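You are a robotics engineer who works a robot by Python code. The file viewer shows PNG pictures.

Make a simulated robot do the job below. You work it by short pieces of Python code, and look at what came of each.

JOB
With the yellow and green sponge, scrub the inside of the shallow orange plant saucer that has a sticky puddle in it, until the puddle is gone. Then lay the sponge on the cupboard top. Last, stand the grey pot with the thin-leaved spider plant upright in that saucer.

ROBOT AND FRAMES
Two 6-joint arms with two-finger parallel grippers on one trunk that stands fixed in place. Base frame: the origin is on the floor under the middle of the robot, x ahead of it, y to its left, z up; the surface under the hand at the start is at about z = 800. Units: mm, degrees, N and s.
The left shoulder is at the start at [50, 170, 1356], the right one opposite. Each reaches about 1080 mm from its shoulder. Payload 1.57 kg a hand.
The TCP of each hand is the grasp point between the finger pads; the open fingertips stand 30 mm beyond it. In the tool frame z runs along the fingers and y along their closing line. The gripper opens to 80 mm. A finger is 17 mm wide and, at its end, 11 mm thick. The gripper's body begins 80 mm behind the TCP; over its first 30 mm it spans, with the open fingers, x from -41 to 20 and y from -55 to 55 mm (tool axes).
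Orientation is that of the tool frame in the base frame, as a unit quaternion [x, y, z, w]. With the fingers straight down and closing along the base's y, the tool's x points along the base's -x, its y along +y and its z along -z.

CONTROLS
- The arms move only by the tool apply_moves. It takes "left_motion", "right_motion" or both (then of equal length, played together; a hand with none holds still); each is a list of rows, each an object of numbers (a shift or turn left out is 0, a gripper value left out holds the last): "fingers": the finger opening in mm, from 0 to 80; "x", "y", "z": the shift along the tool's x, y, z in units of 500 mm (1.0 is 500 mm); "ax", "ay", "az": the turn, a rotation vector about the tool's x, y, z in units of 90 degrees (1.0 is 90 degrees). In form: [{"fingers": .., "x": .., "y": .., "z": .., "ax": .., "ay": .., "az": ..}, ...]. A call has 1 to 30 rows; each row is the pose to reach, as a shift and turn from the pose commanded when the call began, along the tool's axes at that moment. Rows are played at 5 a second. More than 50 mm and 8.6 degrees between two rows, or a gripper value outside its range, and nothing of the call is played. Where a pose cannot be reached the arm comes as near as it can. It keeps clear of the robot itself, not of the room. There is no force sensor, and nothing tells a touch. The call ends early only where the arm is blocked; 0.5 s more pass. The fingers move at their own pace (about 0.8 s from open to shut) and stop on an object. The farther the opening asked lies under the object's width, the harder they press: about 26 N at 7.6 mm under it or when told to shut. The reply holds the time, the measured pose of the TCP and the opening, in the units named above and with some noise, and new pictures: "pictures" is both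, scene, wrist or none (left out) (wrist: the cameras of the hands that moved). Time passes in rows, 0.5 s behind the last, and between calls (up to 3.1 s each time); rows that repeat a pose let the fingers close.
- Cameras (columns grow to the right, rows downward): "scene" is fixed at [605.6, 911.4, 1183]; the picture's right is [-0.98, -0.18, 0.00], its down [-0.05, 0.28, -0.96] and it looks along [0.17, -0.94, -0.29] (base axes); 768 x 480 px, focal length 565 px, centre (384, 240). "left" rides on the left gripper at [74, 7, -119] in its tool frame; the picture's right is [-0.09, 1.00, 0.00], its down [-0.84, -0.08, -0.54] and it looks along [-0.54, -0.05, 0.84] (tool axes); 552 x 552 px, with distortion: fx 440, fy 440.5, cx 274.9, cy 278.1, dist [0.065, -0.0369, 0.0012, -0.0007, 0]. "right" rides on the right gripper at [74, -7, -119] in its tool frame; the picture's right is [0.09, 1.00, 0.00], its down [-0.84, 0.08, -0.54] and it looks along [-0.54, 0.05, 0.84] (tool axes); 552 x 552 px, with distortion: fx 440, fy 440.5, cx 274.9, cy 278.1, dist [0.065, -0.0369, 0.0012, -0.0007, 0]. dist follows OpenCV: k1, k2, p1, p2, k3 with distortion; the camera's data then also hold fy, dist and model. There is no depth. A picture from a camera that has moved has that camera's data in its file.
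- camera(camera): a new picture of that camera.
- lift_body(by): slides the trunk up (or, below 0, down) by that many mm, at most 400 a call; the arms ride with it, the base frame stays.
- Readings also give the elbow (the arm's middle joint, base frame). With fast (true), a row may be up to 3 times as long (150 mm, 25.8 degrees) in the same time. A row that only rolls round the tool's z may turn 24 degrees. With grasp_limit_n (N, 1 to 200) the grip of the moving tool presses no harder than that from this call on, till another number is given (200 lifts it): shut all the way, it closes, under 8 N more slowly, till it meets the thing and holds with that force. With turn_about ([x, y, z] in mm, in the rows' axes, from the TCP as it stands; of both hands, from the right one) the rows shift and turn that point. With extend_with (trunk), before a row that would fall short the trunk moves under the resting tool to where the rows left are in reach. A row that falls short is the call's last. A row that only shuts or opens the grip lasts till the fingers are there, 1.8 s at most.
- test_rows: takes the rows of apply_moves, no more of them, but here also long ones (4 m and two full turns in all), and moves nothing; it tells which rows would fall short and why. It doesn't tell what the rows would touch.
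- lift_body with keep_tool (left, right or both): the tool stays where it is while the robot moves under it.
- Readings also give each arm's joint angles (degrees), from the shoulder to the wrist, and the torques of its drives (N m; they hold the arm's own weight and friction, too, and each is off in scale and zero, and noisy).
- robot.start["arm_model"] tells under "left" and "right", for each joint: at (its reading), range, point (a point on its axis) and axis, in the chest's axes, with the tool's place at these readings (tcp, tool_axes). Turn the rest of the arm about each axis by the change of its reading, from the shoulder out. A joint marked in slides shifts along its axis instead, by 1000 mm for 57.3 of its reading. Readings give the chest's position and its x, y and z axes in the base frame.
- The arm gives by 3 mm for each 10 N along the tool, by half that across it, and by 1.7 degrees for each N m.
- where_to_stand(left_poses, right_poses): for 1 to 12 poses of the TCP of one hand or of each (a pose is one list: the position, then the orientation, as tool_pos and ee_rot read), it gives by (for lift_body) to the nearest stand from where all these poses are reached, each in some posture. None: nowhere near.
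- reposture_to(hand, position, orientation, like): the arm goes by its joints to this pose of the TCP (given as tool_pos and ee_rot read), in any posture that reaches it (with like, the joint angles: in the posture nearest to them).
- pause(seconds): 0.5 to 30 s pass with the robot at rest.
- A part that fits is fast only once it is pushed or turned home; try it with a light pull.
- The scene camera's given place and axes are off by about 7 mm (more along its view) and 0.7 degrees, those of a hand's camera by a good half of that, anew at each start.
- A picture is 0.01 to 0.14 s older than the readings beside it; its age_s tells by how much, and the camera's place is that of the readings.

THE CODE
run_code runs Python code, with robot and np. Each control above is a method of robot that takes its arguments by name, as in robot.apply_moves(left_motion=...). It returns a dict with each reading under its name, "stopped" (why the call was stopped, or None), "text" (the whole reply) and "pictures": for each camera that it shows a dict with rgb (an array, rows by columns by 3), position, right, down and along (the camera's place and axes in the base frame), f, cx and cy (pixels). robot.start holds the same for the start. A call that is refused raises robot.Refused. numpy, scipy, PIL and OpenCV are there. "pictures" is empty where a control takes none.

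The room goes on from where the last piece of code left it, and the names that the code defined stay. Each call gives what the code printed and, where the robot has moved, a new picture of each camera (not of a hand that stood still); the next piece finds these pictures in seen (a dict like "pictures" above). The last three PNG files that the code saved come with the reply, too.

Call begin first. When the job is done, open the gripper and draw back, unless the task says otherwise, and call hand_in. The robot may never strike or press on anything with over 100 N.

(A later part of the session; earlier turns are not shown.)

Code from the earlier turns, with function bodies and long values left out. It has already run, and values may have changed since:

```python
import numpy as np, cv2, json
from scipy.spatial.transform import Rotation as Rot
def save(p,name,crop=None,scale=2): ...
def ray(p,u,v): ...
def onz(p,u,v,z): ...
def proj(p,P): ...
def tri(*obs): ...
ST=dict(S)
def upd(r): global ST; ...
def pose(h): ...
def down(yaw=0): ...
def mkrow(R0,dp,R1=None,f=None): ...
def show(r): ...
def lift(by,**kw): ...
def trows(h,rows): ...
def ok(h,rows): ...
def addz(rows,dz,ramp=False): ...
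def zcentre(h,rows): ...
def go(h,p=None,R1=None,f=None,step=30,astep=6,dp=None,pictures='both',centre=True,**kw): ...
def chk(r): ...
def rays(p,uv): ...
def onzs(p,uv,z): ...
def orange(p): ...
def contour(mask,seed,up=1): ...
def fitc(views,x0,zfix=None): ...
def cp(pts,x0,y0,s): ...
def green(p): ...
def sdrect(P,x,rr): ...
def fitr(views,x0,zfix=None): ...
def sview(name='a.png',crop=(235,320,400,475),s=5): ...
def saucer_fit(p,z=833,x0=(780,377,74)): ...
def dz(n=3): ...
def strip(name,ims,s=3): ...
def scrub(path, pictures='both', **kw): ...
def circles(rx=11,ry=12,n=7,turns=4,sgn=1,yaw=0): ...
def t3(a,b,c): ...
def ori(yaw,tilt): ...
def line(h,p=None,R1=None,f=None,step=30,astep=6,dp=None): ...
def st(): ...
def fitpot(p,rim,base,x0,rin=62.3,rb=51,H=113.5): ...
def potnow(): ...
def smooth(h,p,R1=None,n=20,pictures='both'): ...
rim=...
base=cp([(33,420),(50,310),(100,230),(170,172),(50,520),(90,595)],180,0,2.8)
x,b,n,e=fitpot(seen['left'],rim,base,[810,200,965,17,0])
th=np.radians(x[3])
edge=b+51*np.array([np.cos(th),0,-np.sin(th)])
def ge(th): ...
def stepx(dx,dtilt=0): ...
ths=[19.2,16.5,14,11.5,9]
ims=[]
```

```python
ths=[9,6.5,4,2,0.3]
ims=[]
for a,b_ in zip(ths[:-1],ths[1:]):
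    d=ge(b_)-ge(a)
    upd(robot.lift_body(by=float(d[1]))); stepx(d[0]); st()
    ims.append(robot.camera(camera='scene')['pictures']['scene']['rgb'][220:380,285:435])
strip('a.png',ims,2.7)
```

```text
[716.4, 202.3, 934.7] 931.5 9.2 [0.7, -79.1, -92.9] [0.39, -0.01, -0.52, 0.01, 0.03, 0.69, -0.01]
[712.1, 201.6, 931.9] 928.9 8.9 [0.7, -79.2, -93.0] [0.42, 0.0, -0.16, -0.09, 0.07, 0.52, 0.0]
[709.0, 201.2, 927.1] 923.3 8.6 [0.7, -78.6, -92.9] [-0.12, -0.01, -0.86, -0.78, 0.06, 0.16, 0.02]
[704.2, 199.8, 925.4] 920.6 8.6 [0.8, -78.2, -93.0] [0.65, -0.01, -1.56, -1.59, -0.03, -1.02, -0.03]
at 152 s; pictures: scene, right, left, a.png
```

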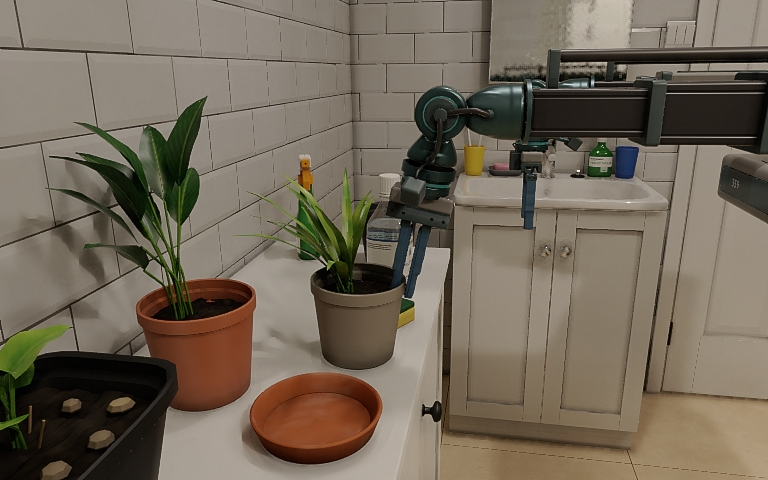

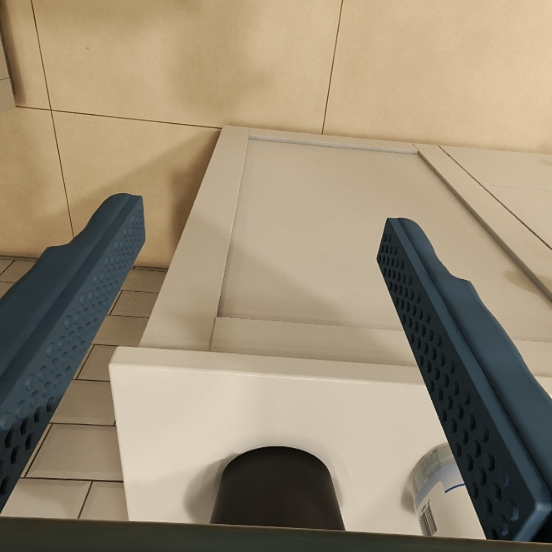

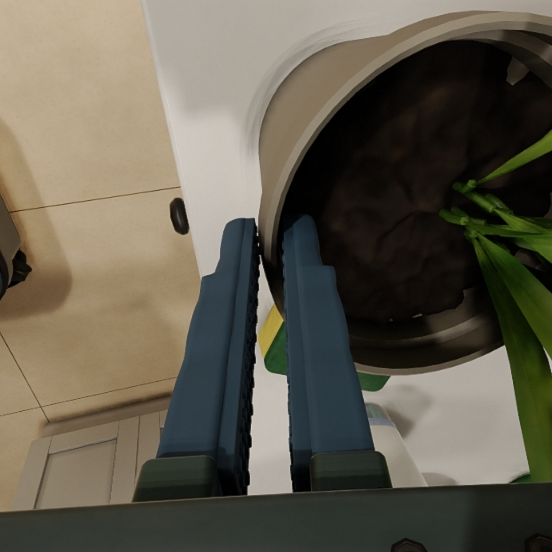

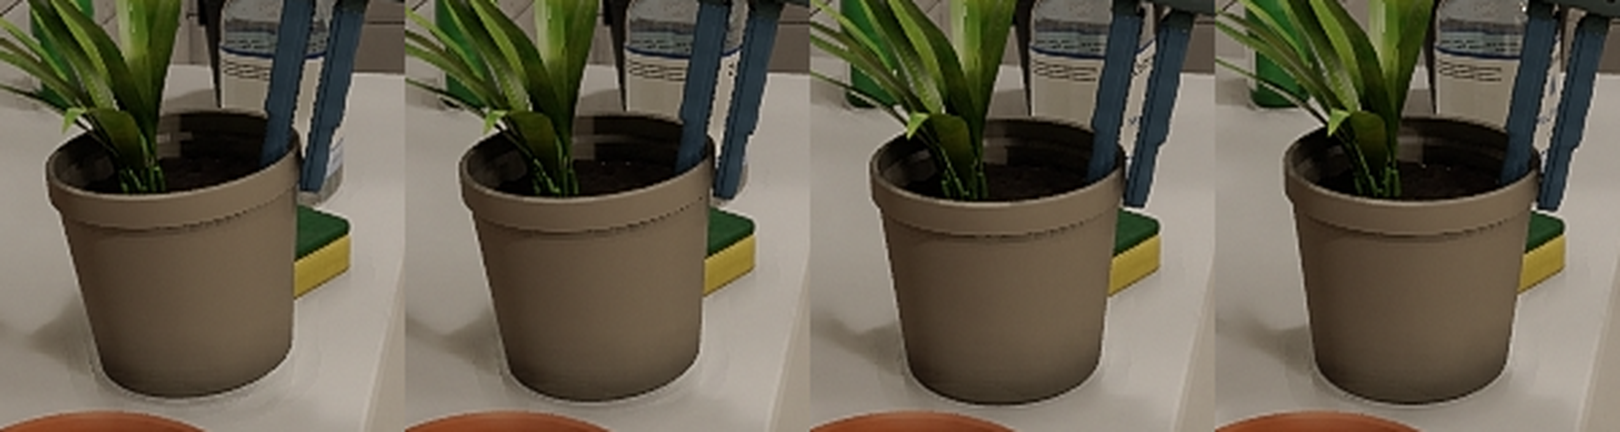

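```python
upd(robot.lift_body(by=1.5)); st()
r=upd(robot.apply_moves(left_motion=[{'fingers':f} for f in (6,11,16,20,20)],pictures='both'));st()
save(r['pictures']['left'],'c.png',(220,0,552,390),3)
r=go('left',[705,200],ori(-90,8),step=3,astep=1,pictures='none')
upd(robot.pause(seconds=0.5));st()
for d in (-2,-2): upd(robot.lift_body(by=d)); upd(robot.pause(seconds=0.5)); st()
```

```text
[704.3, 199.8, 925.4] 920.9 8.6 [0.8, -78.3, -93.0] [0.37, -0.02, -1.81, -1.83, -0.09, -0.97, -0.02]
[705.5, 200.2, 924.1] 919.5 19.5 [0.9, -79.1, -92.9] [0.08, -0.03, -0.05, 0.27, -0.01, 0.15, 0.0]
  zband [-3, -2, -1, 0, 1, 2]
t 154.8 stopped None
  left [705.  200.4 922.8] [0.708 0.703 0.052 0.047] w 19.5 q [  2.7   0.    6.    6.8   0.  -81.9 -93. ] tq [ 0.05  0.   -0.54 -0.63 -0.12  0.04  0.04]
  right [ 519.9 -230.9  920.2] [ 0.     1.     0.    -0.001] w 80.2 q [  7.4   0.    0.8   3.4   0.  -90.1  -7.4] tq [-0.1  -0.01  0.21 -0.11 -0.01 -0.02  0.02]
  chest [   1.6   -0.7 1141.6]
[704.6, 200.4, 922.8] 920.3 19.5 [0.0, -82.0, -93.0] [0.07, 0.0, -0.5, -0.41, -0.02, 0.17, -0.01]
[704.7, 198.7, 921.9] 918.4 19.5 [0.0, -81.9, -93.0] [0.13, -0.01, -0.06, -0.09, -0.03, 0.13, 0.0]
[703.2, 200.6, 919.0] 916.6 19.5 [0.1, -82.0, -93.1] [-0.01, -0.01, -0.77, -0.65, -0.03, 0.17, 0.0]
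at 158 s; pictures: scene, right, left, c.png
```

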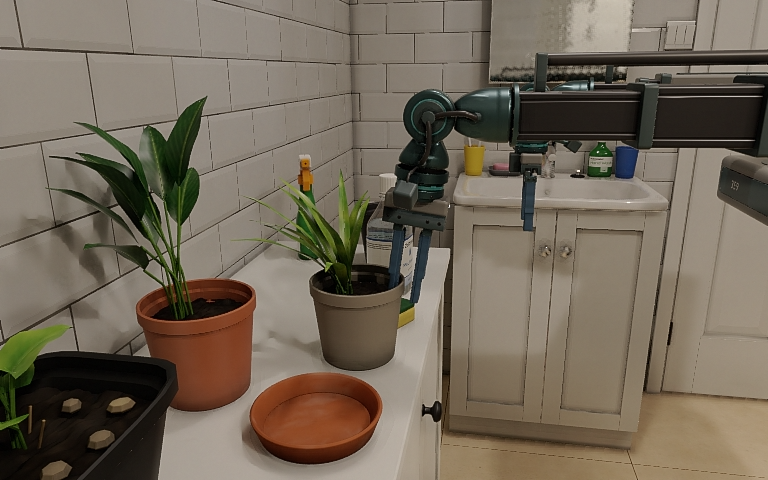

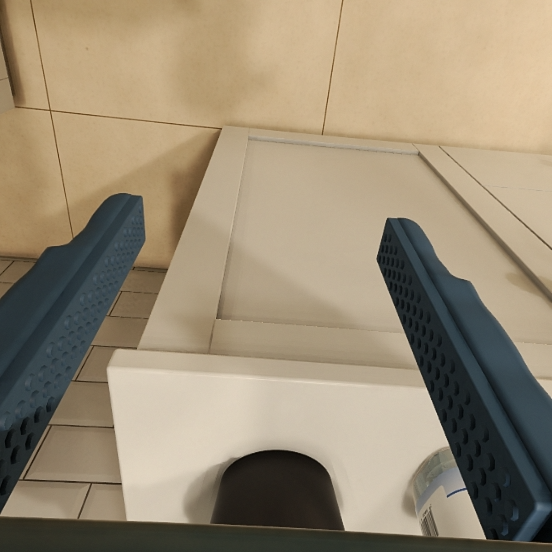

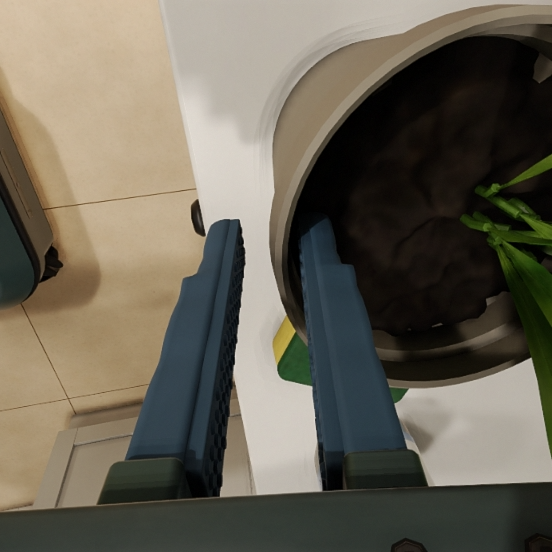

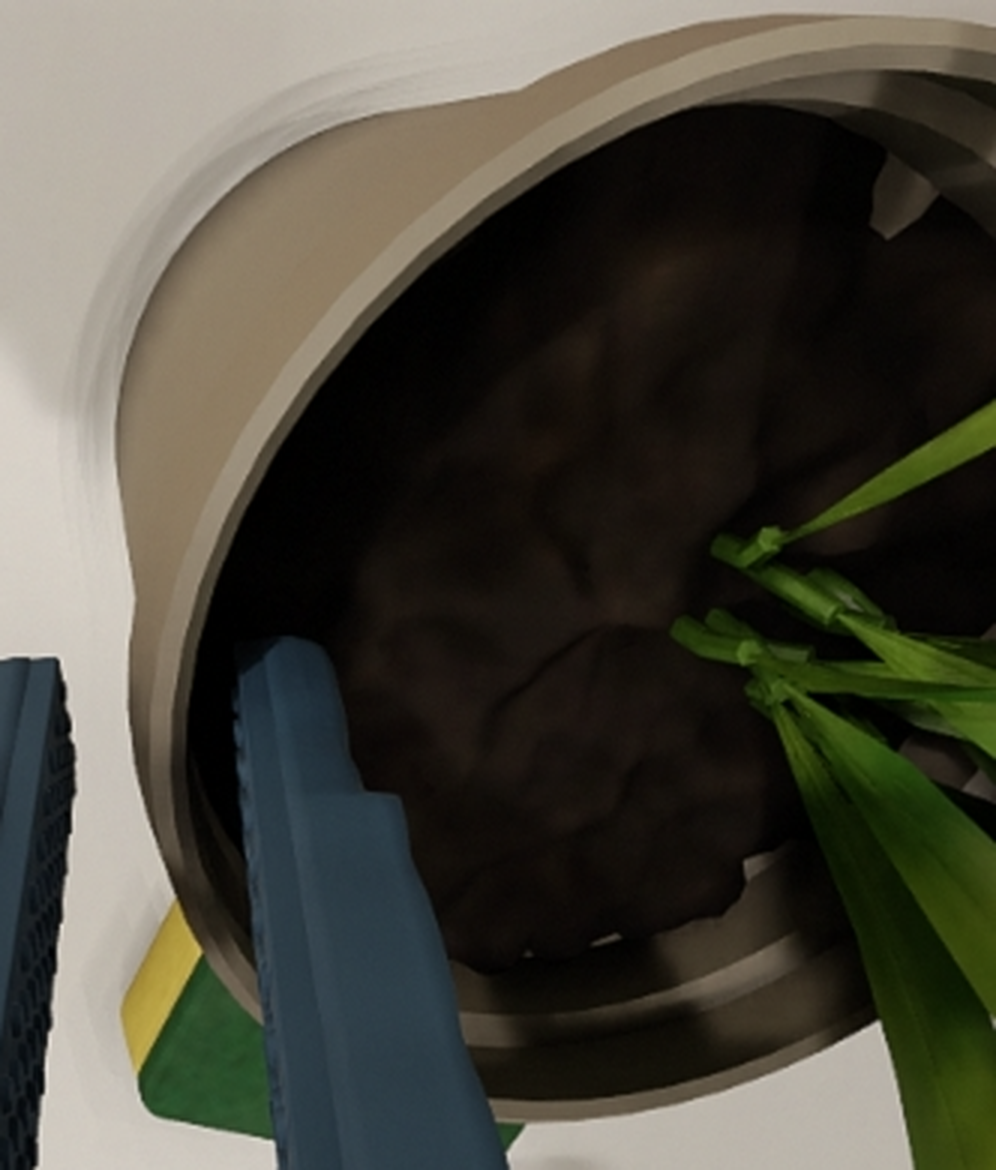

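```python
stepx(4); upd(robot.pause(seconds=0.5)); st()
for d in (-2,-2):
    upd(robot.lift_body(by=d)); upd(robot.pause(seconds=0.5)); st()
    if ST['left_joint torques'][5]<-0.02: break
```

```text
[708.5, 199.9, 918.6] 916.6 19.5 [0.0, -82.0, -93.0] [0.11, -0.02, -0.23, 0.22, -0.03, 0.13, 0.0]
[707.2, 199.9, 918.4] 915.1 20.0 [0.1, -81.4, -93.0] [-0.55, -0.02, -0.85, -0.49, 0.13, -0.94, -0.02]
at 160 s; pictures: scene, left
```

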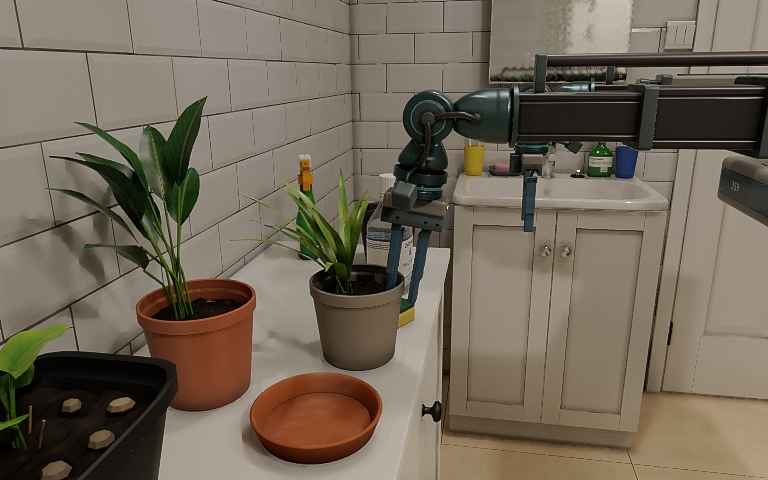

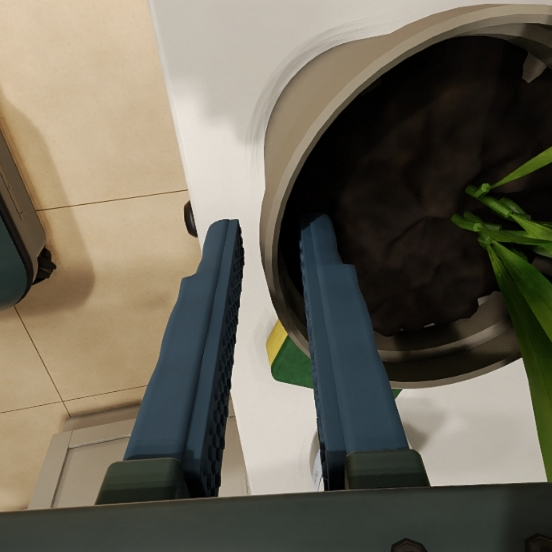

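```python
upd(robot.lift_body(by=2.5)); upd(robot.pause(seconds=0.5)); st()
r=upd(robot.apply_moves(left_motion=[{'fingers':f} for f in (14,9,4,0,0)],pictures='none'));st()
ims=[]
for d in (6,8,12,14,14):
    upd(robot.lift_body(by=d)); st()
    ims.append(robot.camera(camera='scene')['pictures']['scene']['rgb'][200:380,290:435])
strip('a.png',ims[1:],2.7)
save(robot.camera(camera='left')['pictures']['left'],'c.png',(220,0,552,390),3)
```

```text
[707.7, 200.4, 920.0] 917.5 19.5 [0.0, -82.0, -93.0] [0.11, -0.02, -0.4, -0.4, -0.02, 0.17, 0.0]
[707.9, 200.6, 920.3] 917.7 8.9 [0.1, -82.0, -92.8] [-0.43, -0.02, -0.35, -0.26, 0.1, -0.13, -0.1]
[708.5, 201.1, 924.7] 923.8 8.5 [0.1, -82.1, -92.9] [-0.06, -0.02, -0.39, -0.29, -0.04, 0.21, -0.05]
[707.9, 200.8, 933.2] 931.6 9.2 [0.0, -82.4, -93.0] [0.61, -0.02, 0.2, 0.34, 0.0, 0.57, -0.03]
[708.6, 200.3, 944.3] 943.7 10.0 [0.1, -82.6, -93.0] [0.0, -0.03, -0.49, -0.4, -0.05, 0.59, 0.01]
[707.8, 199.0, 959.3] 956.3 10.0 [0.4, -82.2, -93.1] [0.28, -0.01, -0.05, 0.34, 0.04, 0.7, 0.0]
[708.1, 199.3, 974.3] 971.4 10.0 [0.2, -82.0, -93.0] [0.06, 0.0, -0.14, 0.06, 0.04, 0.65, 0.0]
at 173 s; pictures: scene, right, left, a.png, c.png
```

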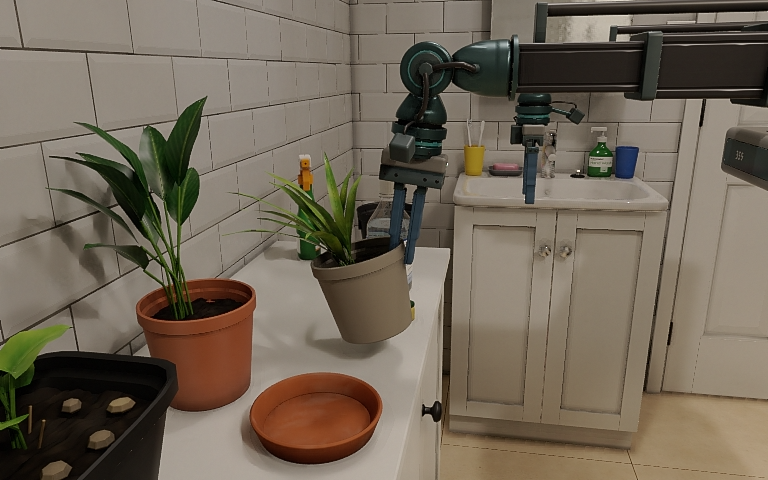

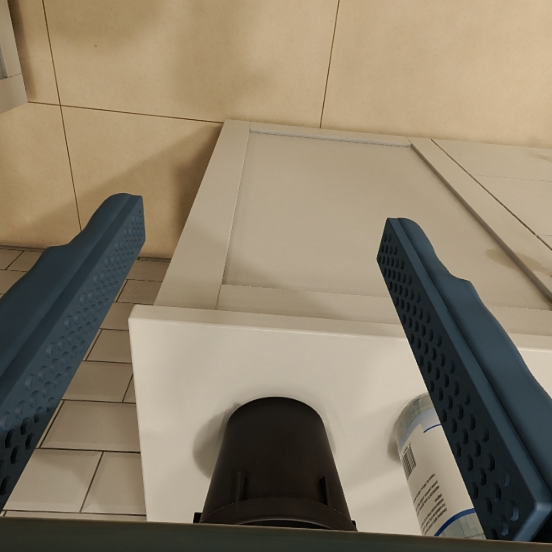

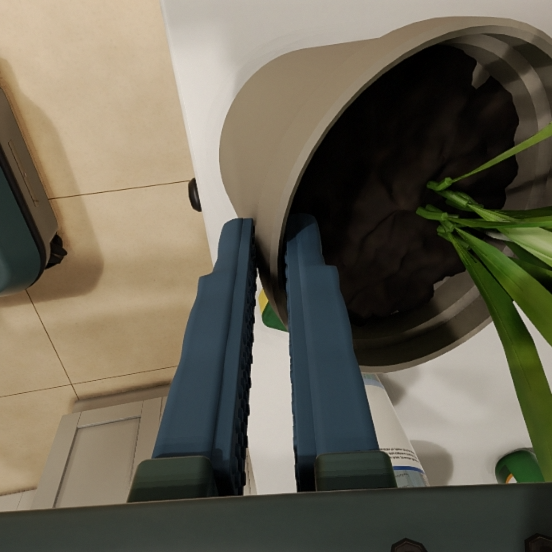

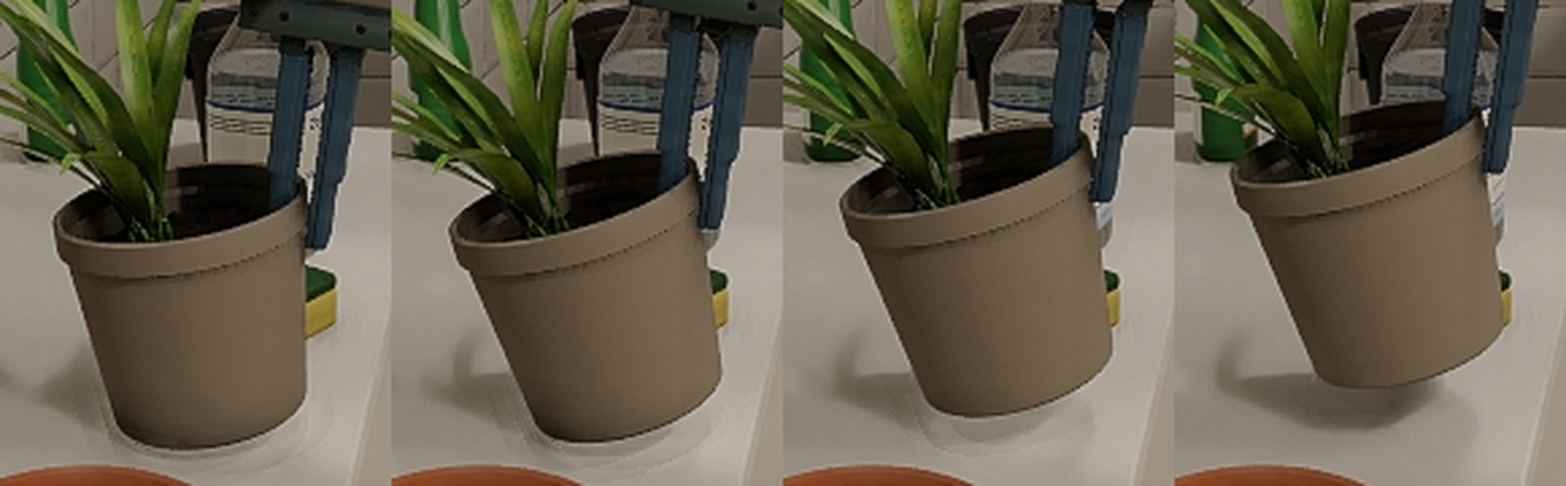

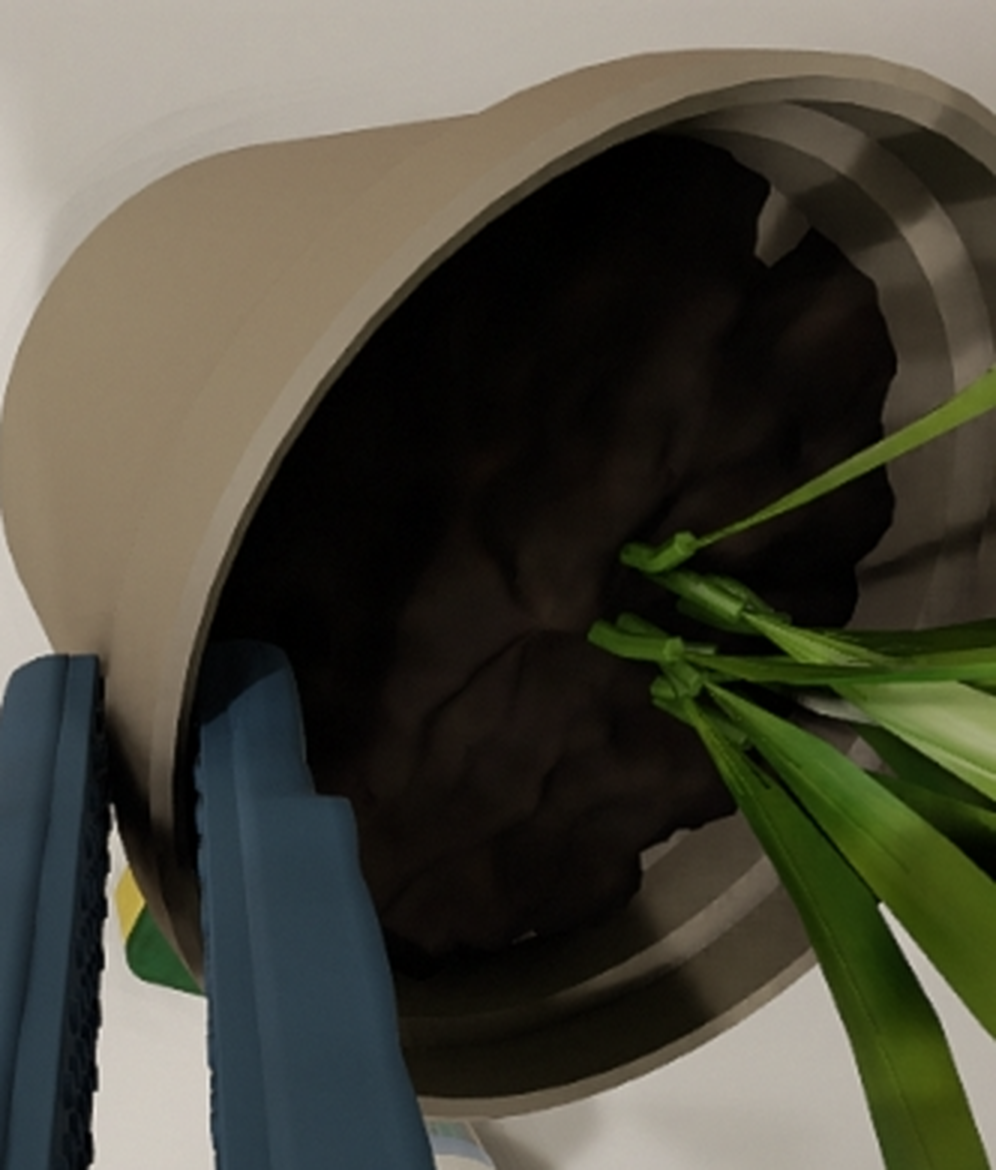

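```python
p=robot.camera(camera='left')['pictures']['left']
rim=cp([(172,780),(183,660),(225,540),(290,410),(390,285),(510,180),(640,112),(820,76),(910,92),(980,140),(480,1097),(600,1075),(700,1025),(800,955)],220,0,3)
base=cp([(0,450),(20,345),(70,255),(150,185),(230,150)],220,0,3)
x,b,n,e=fitpot(p,rim,base,[775,200,950,13,0]);print(x,b,n,e)
tp,tR=pose('left')
bT=tR.inv().apply(b-tp);nT=tR.inv().apply(n)
th=np.radians(x[3]); edge=b+51*np.array([np.cos(th),0,-np.sin(th)]);print('far edge',edge)
upd(robot.lift_body(by=13)); st()
r=smooth('left',[708,290],ori(-90,8),n=14);potnow()
save(r['pictures']['scene'],'a.png',(180,170,460,470),3.3)
```

```text
[771.501 196.638 957.024  13.309  -0.187] [745.373 196.999 846.572] [ 0.23  -0.003  0.973] 0.6002538864992388
far edge [795.004 196.999 834.832]
[707.7, 200.0, 987.3] 984.5 10.0 [0.2, -82.0, -93.1] [0.13, -0.01, -0.03, 0.11, -0.01, 0.68, 0.01]
[708.8, 291.5, 987.2] 984.5 10.0 [1.7, -82.1, -100.9] [0.14, -0.02, -0.41, -0.31, 0.19, 0.74, -0.02]
pot base [746.454 288.705 859.594] lean x,y [13.147  0.279]
at 177 s; pictures: scene, right, left, a.png
```

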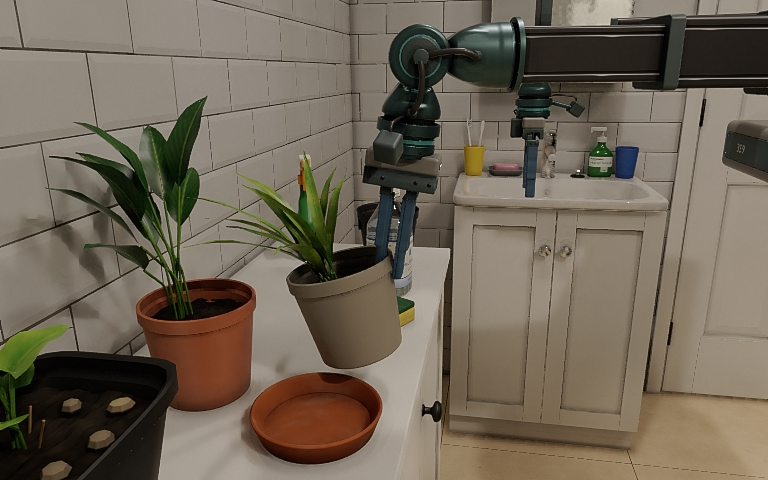

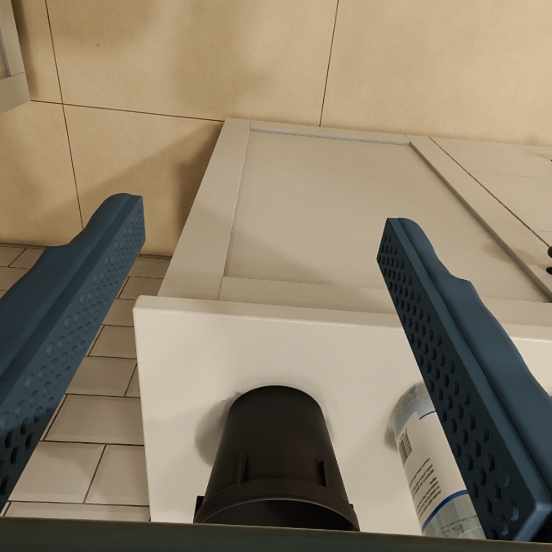

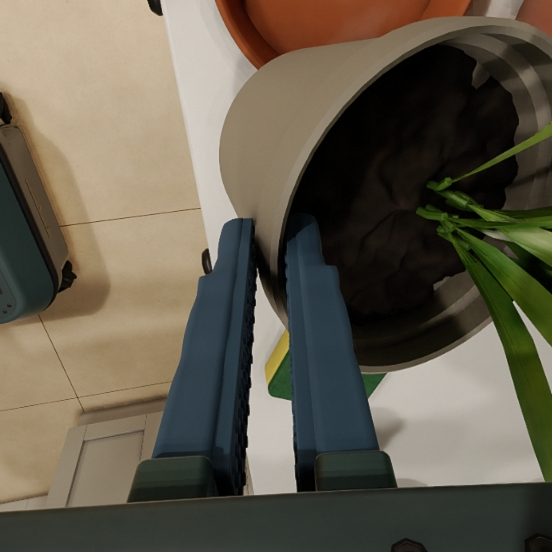

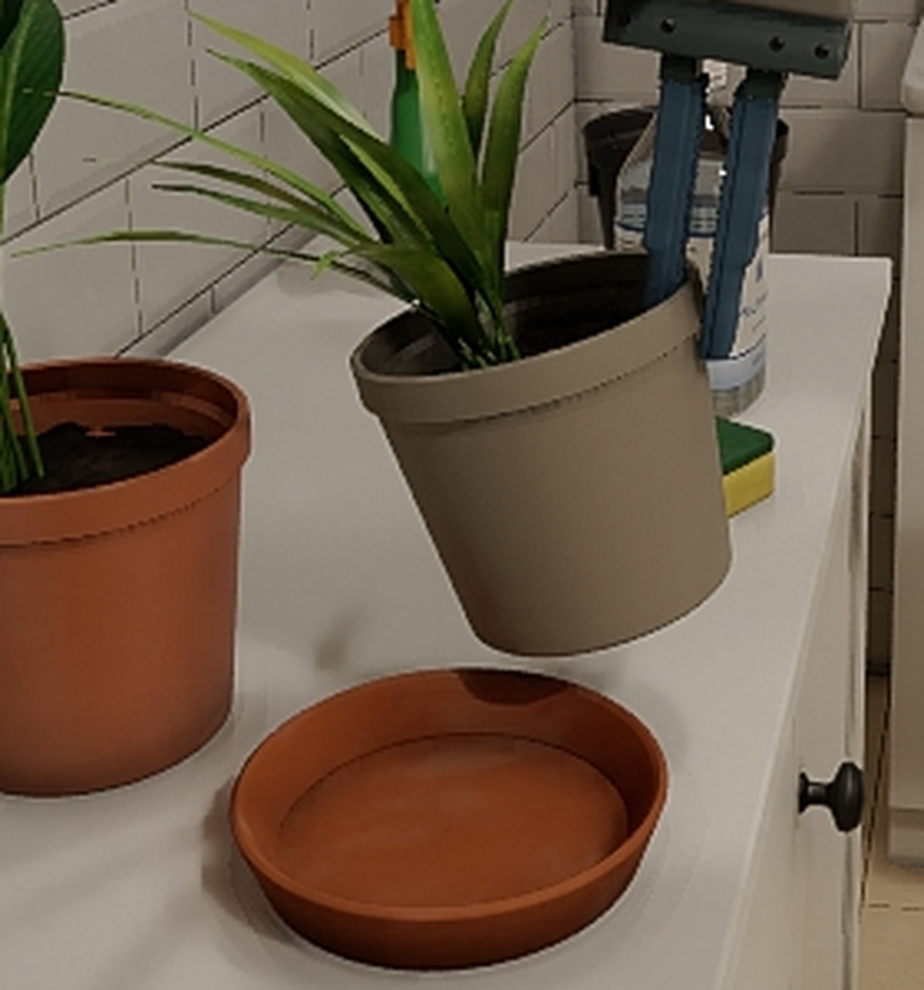

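```python
r=smooth('left',[738,380],ori(-90,8),n=16);potnow()
print(saucer_fit(r['pictures']['left']))
save(r['pictures']['scene'],'a.png',(140,150,440,475),3.2)
```

```text
[737.4, 379.0, 986.0] 984.5 10.0 [2.6, -82.4, -107.6] [-0.12, -0.03, -0.82, -0.69, 0.19, 0.72, 0.0]
pot base [775.054 376.205 858.394] lean x,y [13.147  0.279]
(array([776.716, 380.426,  73.297]), np.float64(0.11), 185)
at 181 s; pictures: scene, left, a.png
```

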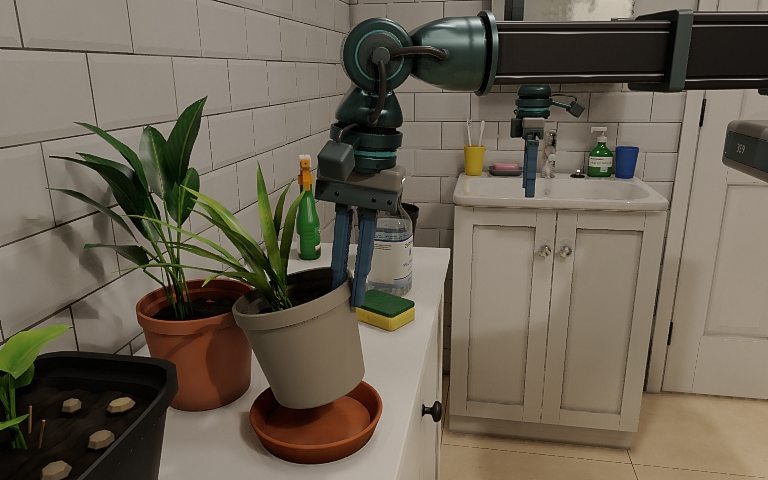

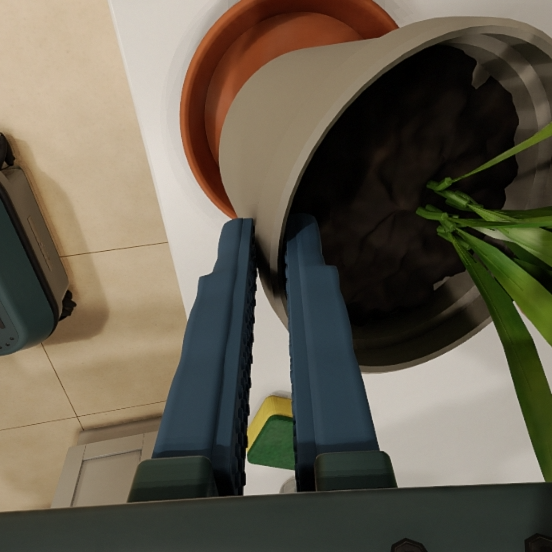

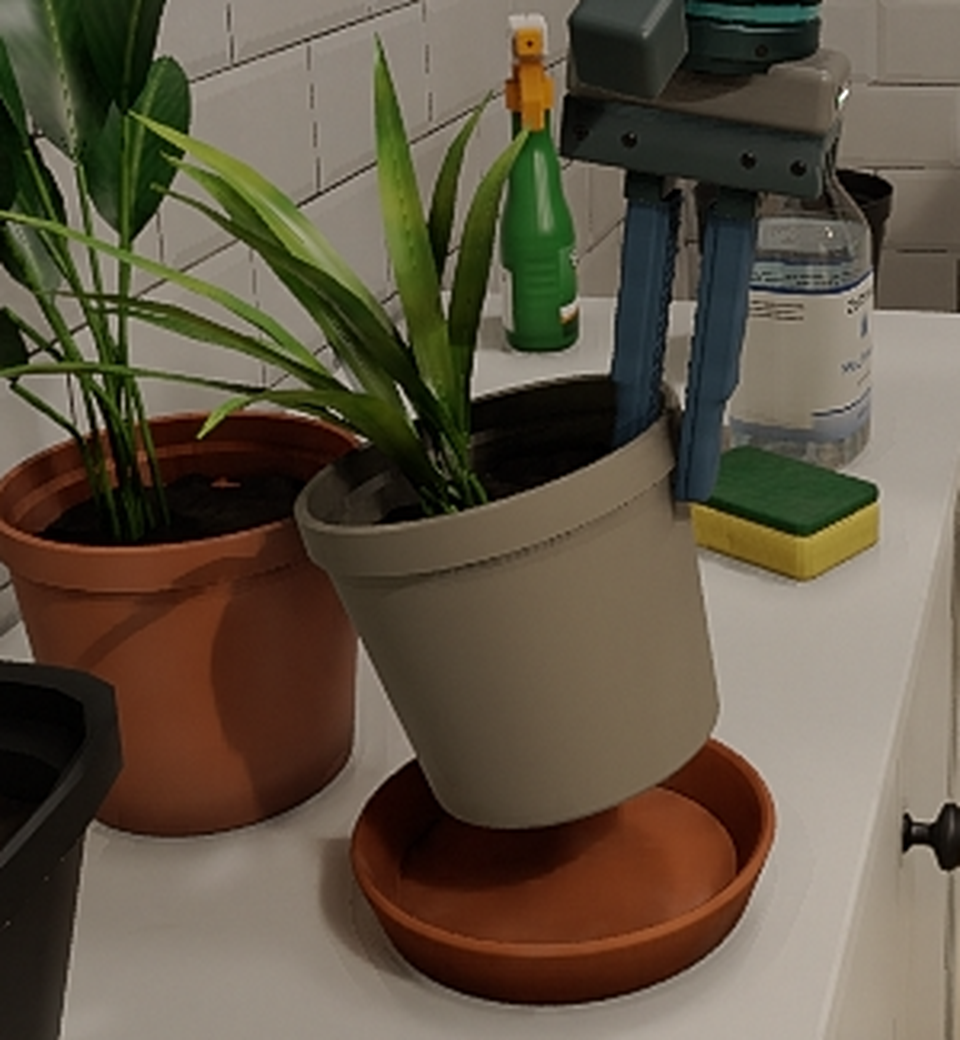

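```python
r=smooth('left',[740.5,382],ori(-90,8),n=3,pictures='none');potnow()
for d in (-14,-14): upd(robot.lift_body(by=d)); st()
potnow()
p=robot.camera(camera='left')['pictures']['left'];print(saucer_fit(p))
p=sview('a.png',(200,260,410,475),4.5)
```

```text
[740.9, 381.9, 986.0] 984.5 10.0 [2.7, -82.4, -107.8] [0.34, 0.0, -0.1, -0.02, 0.24, 0.68, -0.01]
pot base [778.554 379.105 858.394] lean x,y [13.147  0.279]
[740.7, 380.9, 973.1] 970.5 10.0 [2.6, -82.4, -107.8] [-0.03, -0.02, -0.28, -0.27, 0.23, 0.77, 0.0]
[739.1, 382.7, 960.6] 958.2 10.0 [2.6, -82.5, -107.8] [0.22, -0.02, 0.21, 0.31, 0.16, 0.63, 0.02]
pot base [776.221 379.801 832.84 ] lean x,y [13.389  0.408]
(array([777.48 , 380.344,  73.32 ]), np.float64(0.12), 275)
at 183 s; pictures: scene, right, left, a.png
```

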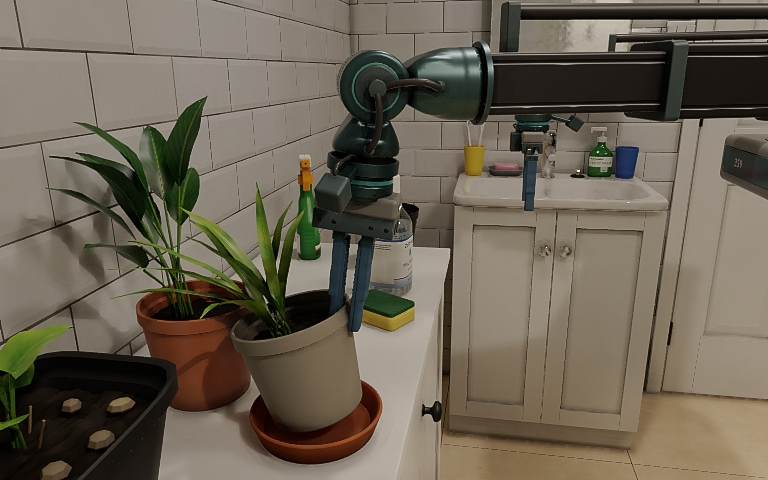

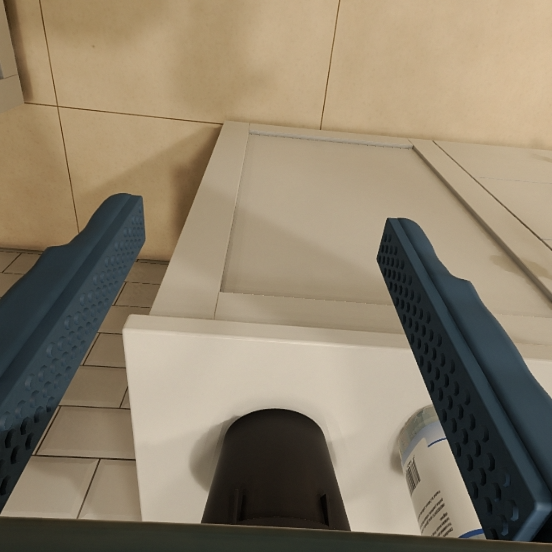

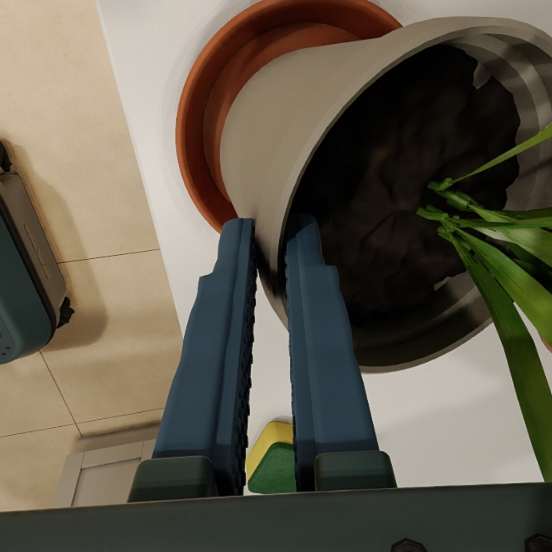

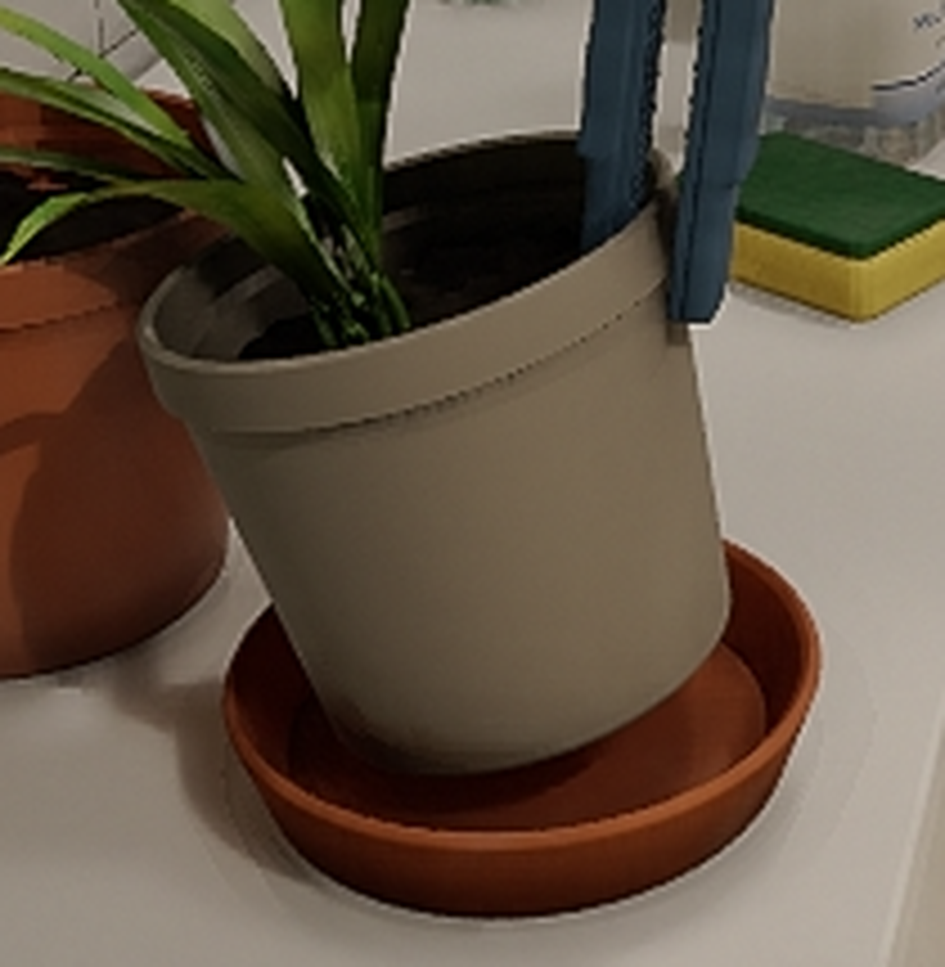

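```python
for d in (-6,-4): upd(robot.lift_body(by=d)); st()
ths=[13.3,11,8.7,6.4,4.2,2.4,1.0]
ims=[]
for a,b_ in zip(ths[:-1],ths[1:]):
    d=ge(b_)-ge(a)
    upd(robot.lift_body(by=float(d[1]))); stepx(d[0]); st()
    ims.append(robot.camera(camera='scene')['pictures']['scene']['rgb'][280:470,230:405])
    if ST['left_joint torques'][5]<0.1: break
strip('a.png',ims[-3:],3)
```

```text
[740.1, 381.6, 951.0] 950.4 9.7 [2.7, -82.2, -107.9] [-0.35, -0.02, 0.38, 0.56, 0.19, 0.51, 0.07]
[740.0, 381.0, 948.6] 946.4 9.5 [2.7, -82.2, -107.9] [0.26, -0.02, 0.16, 0.31, 0.1, 0.51, 0.02]
[734.0, 381.3, 947.0] 943.3 9.2 [2.7, -82.3, -107.9] [0.32, -0.01, -0.43, -0.46, 0.17, 0.61, -0.04]
[728.9, 380.4, 941.2] 939.9 8.7 [2.7, -82.2, -108.0] [0.48, 0.0, 0.23, 0.32, 0.17, 0.48, -0.05]
[726.1, 382.5, 936.4] 934.8 8.2 [2.8, -82.1, -108.3] [0.84, 0.0, -1.21, -1.06, 0.06, 0.33, -0.02]
[721.0, 380.7, 932.6] 931.0 8.2 [3.0, -81.7, -108.4] [-0.32, 0.0, -0.7, -0.54, 0.0, 0.04, 0.02]
at 190 s; pictures: scene, right, left, a.png
```

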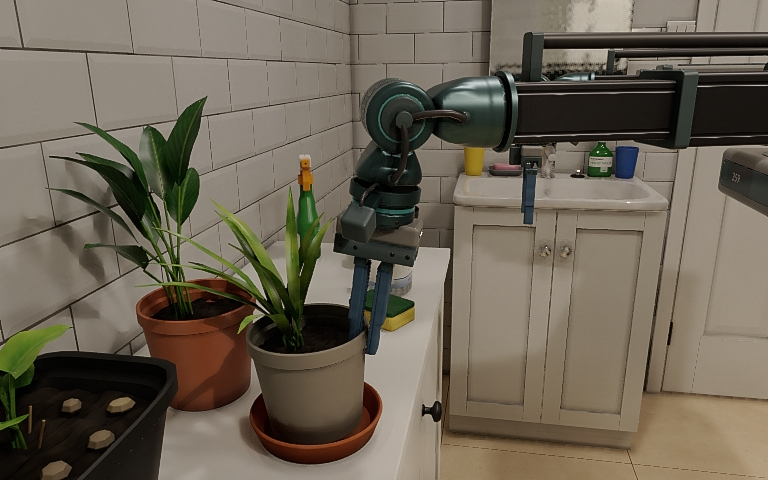

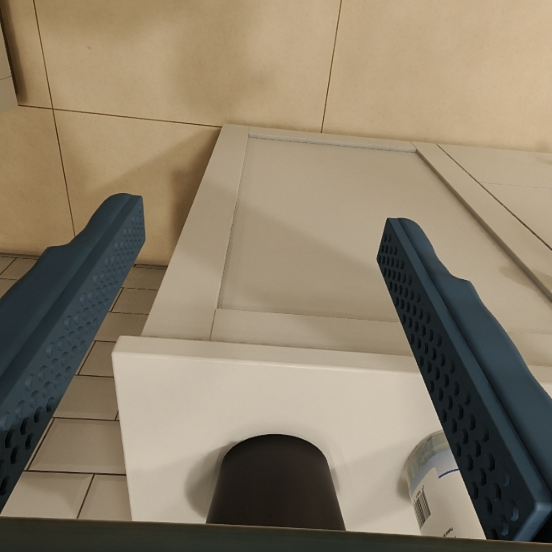

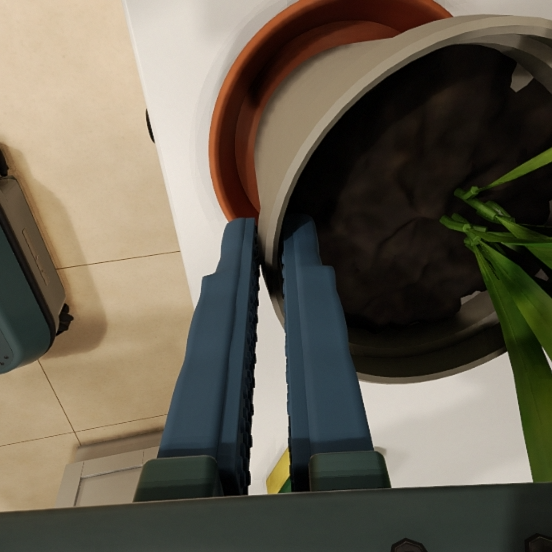

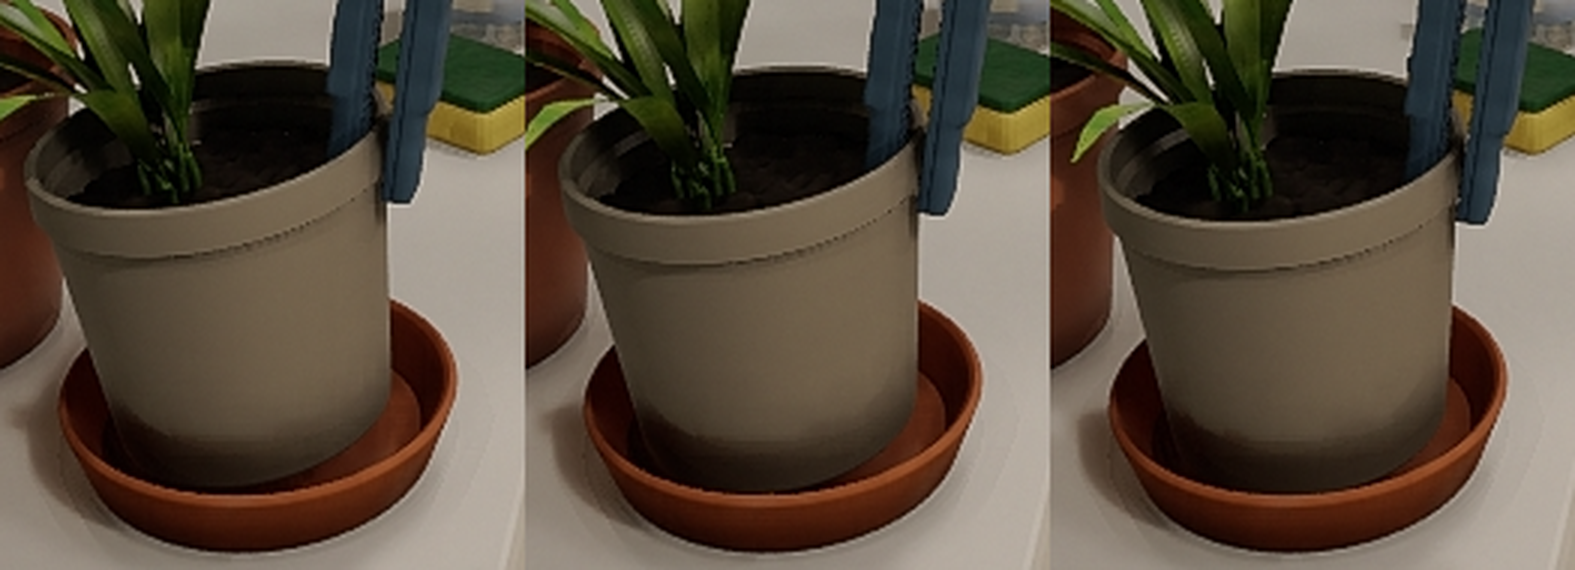

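```python
upd(robot.lift_body(by=-3)); stepx(-3.5); st()
if ST['left_joint torques'][5]>-0.6:
    upd(robot.lift_body(by=-2)); stepx(-2); st()
p=robot.camera(camera='left')['pictures']['left'];save(p,'c.png',(200,0,552,400),2.8);PL=p
p=sview('a.png',(200,260,410,475),4.5)
```

```text
[718.1, 382.1, 930.9] 929.5 8.3 [3.0, -81.7, -108.6] [0.82, -0.02, -1.12, -1.44, -0.07, -0.12, 0.02]
[715.9, 381.4, 928.9] 927.9 8.3 [3.0, -81.7, -108.6] [0.31, 0.0, -0.86, -0.81, -0.01, 0.04, 0.03]
at 193 s; pictures: scene, right, left, c.png, a.png
```

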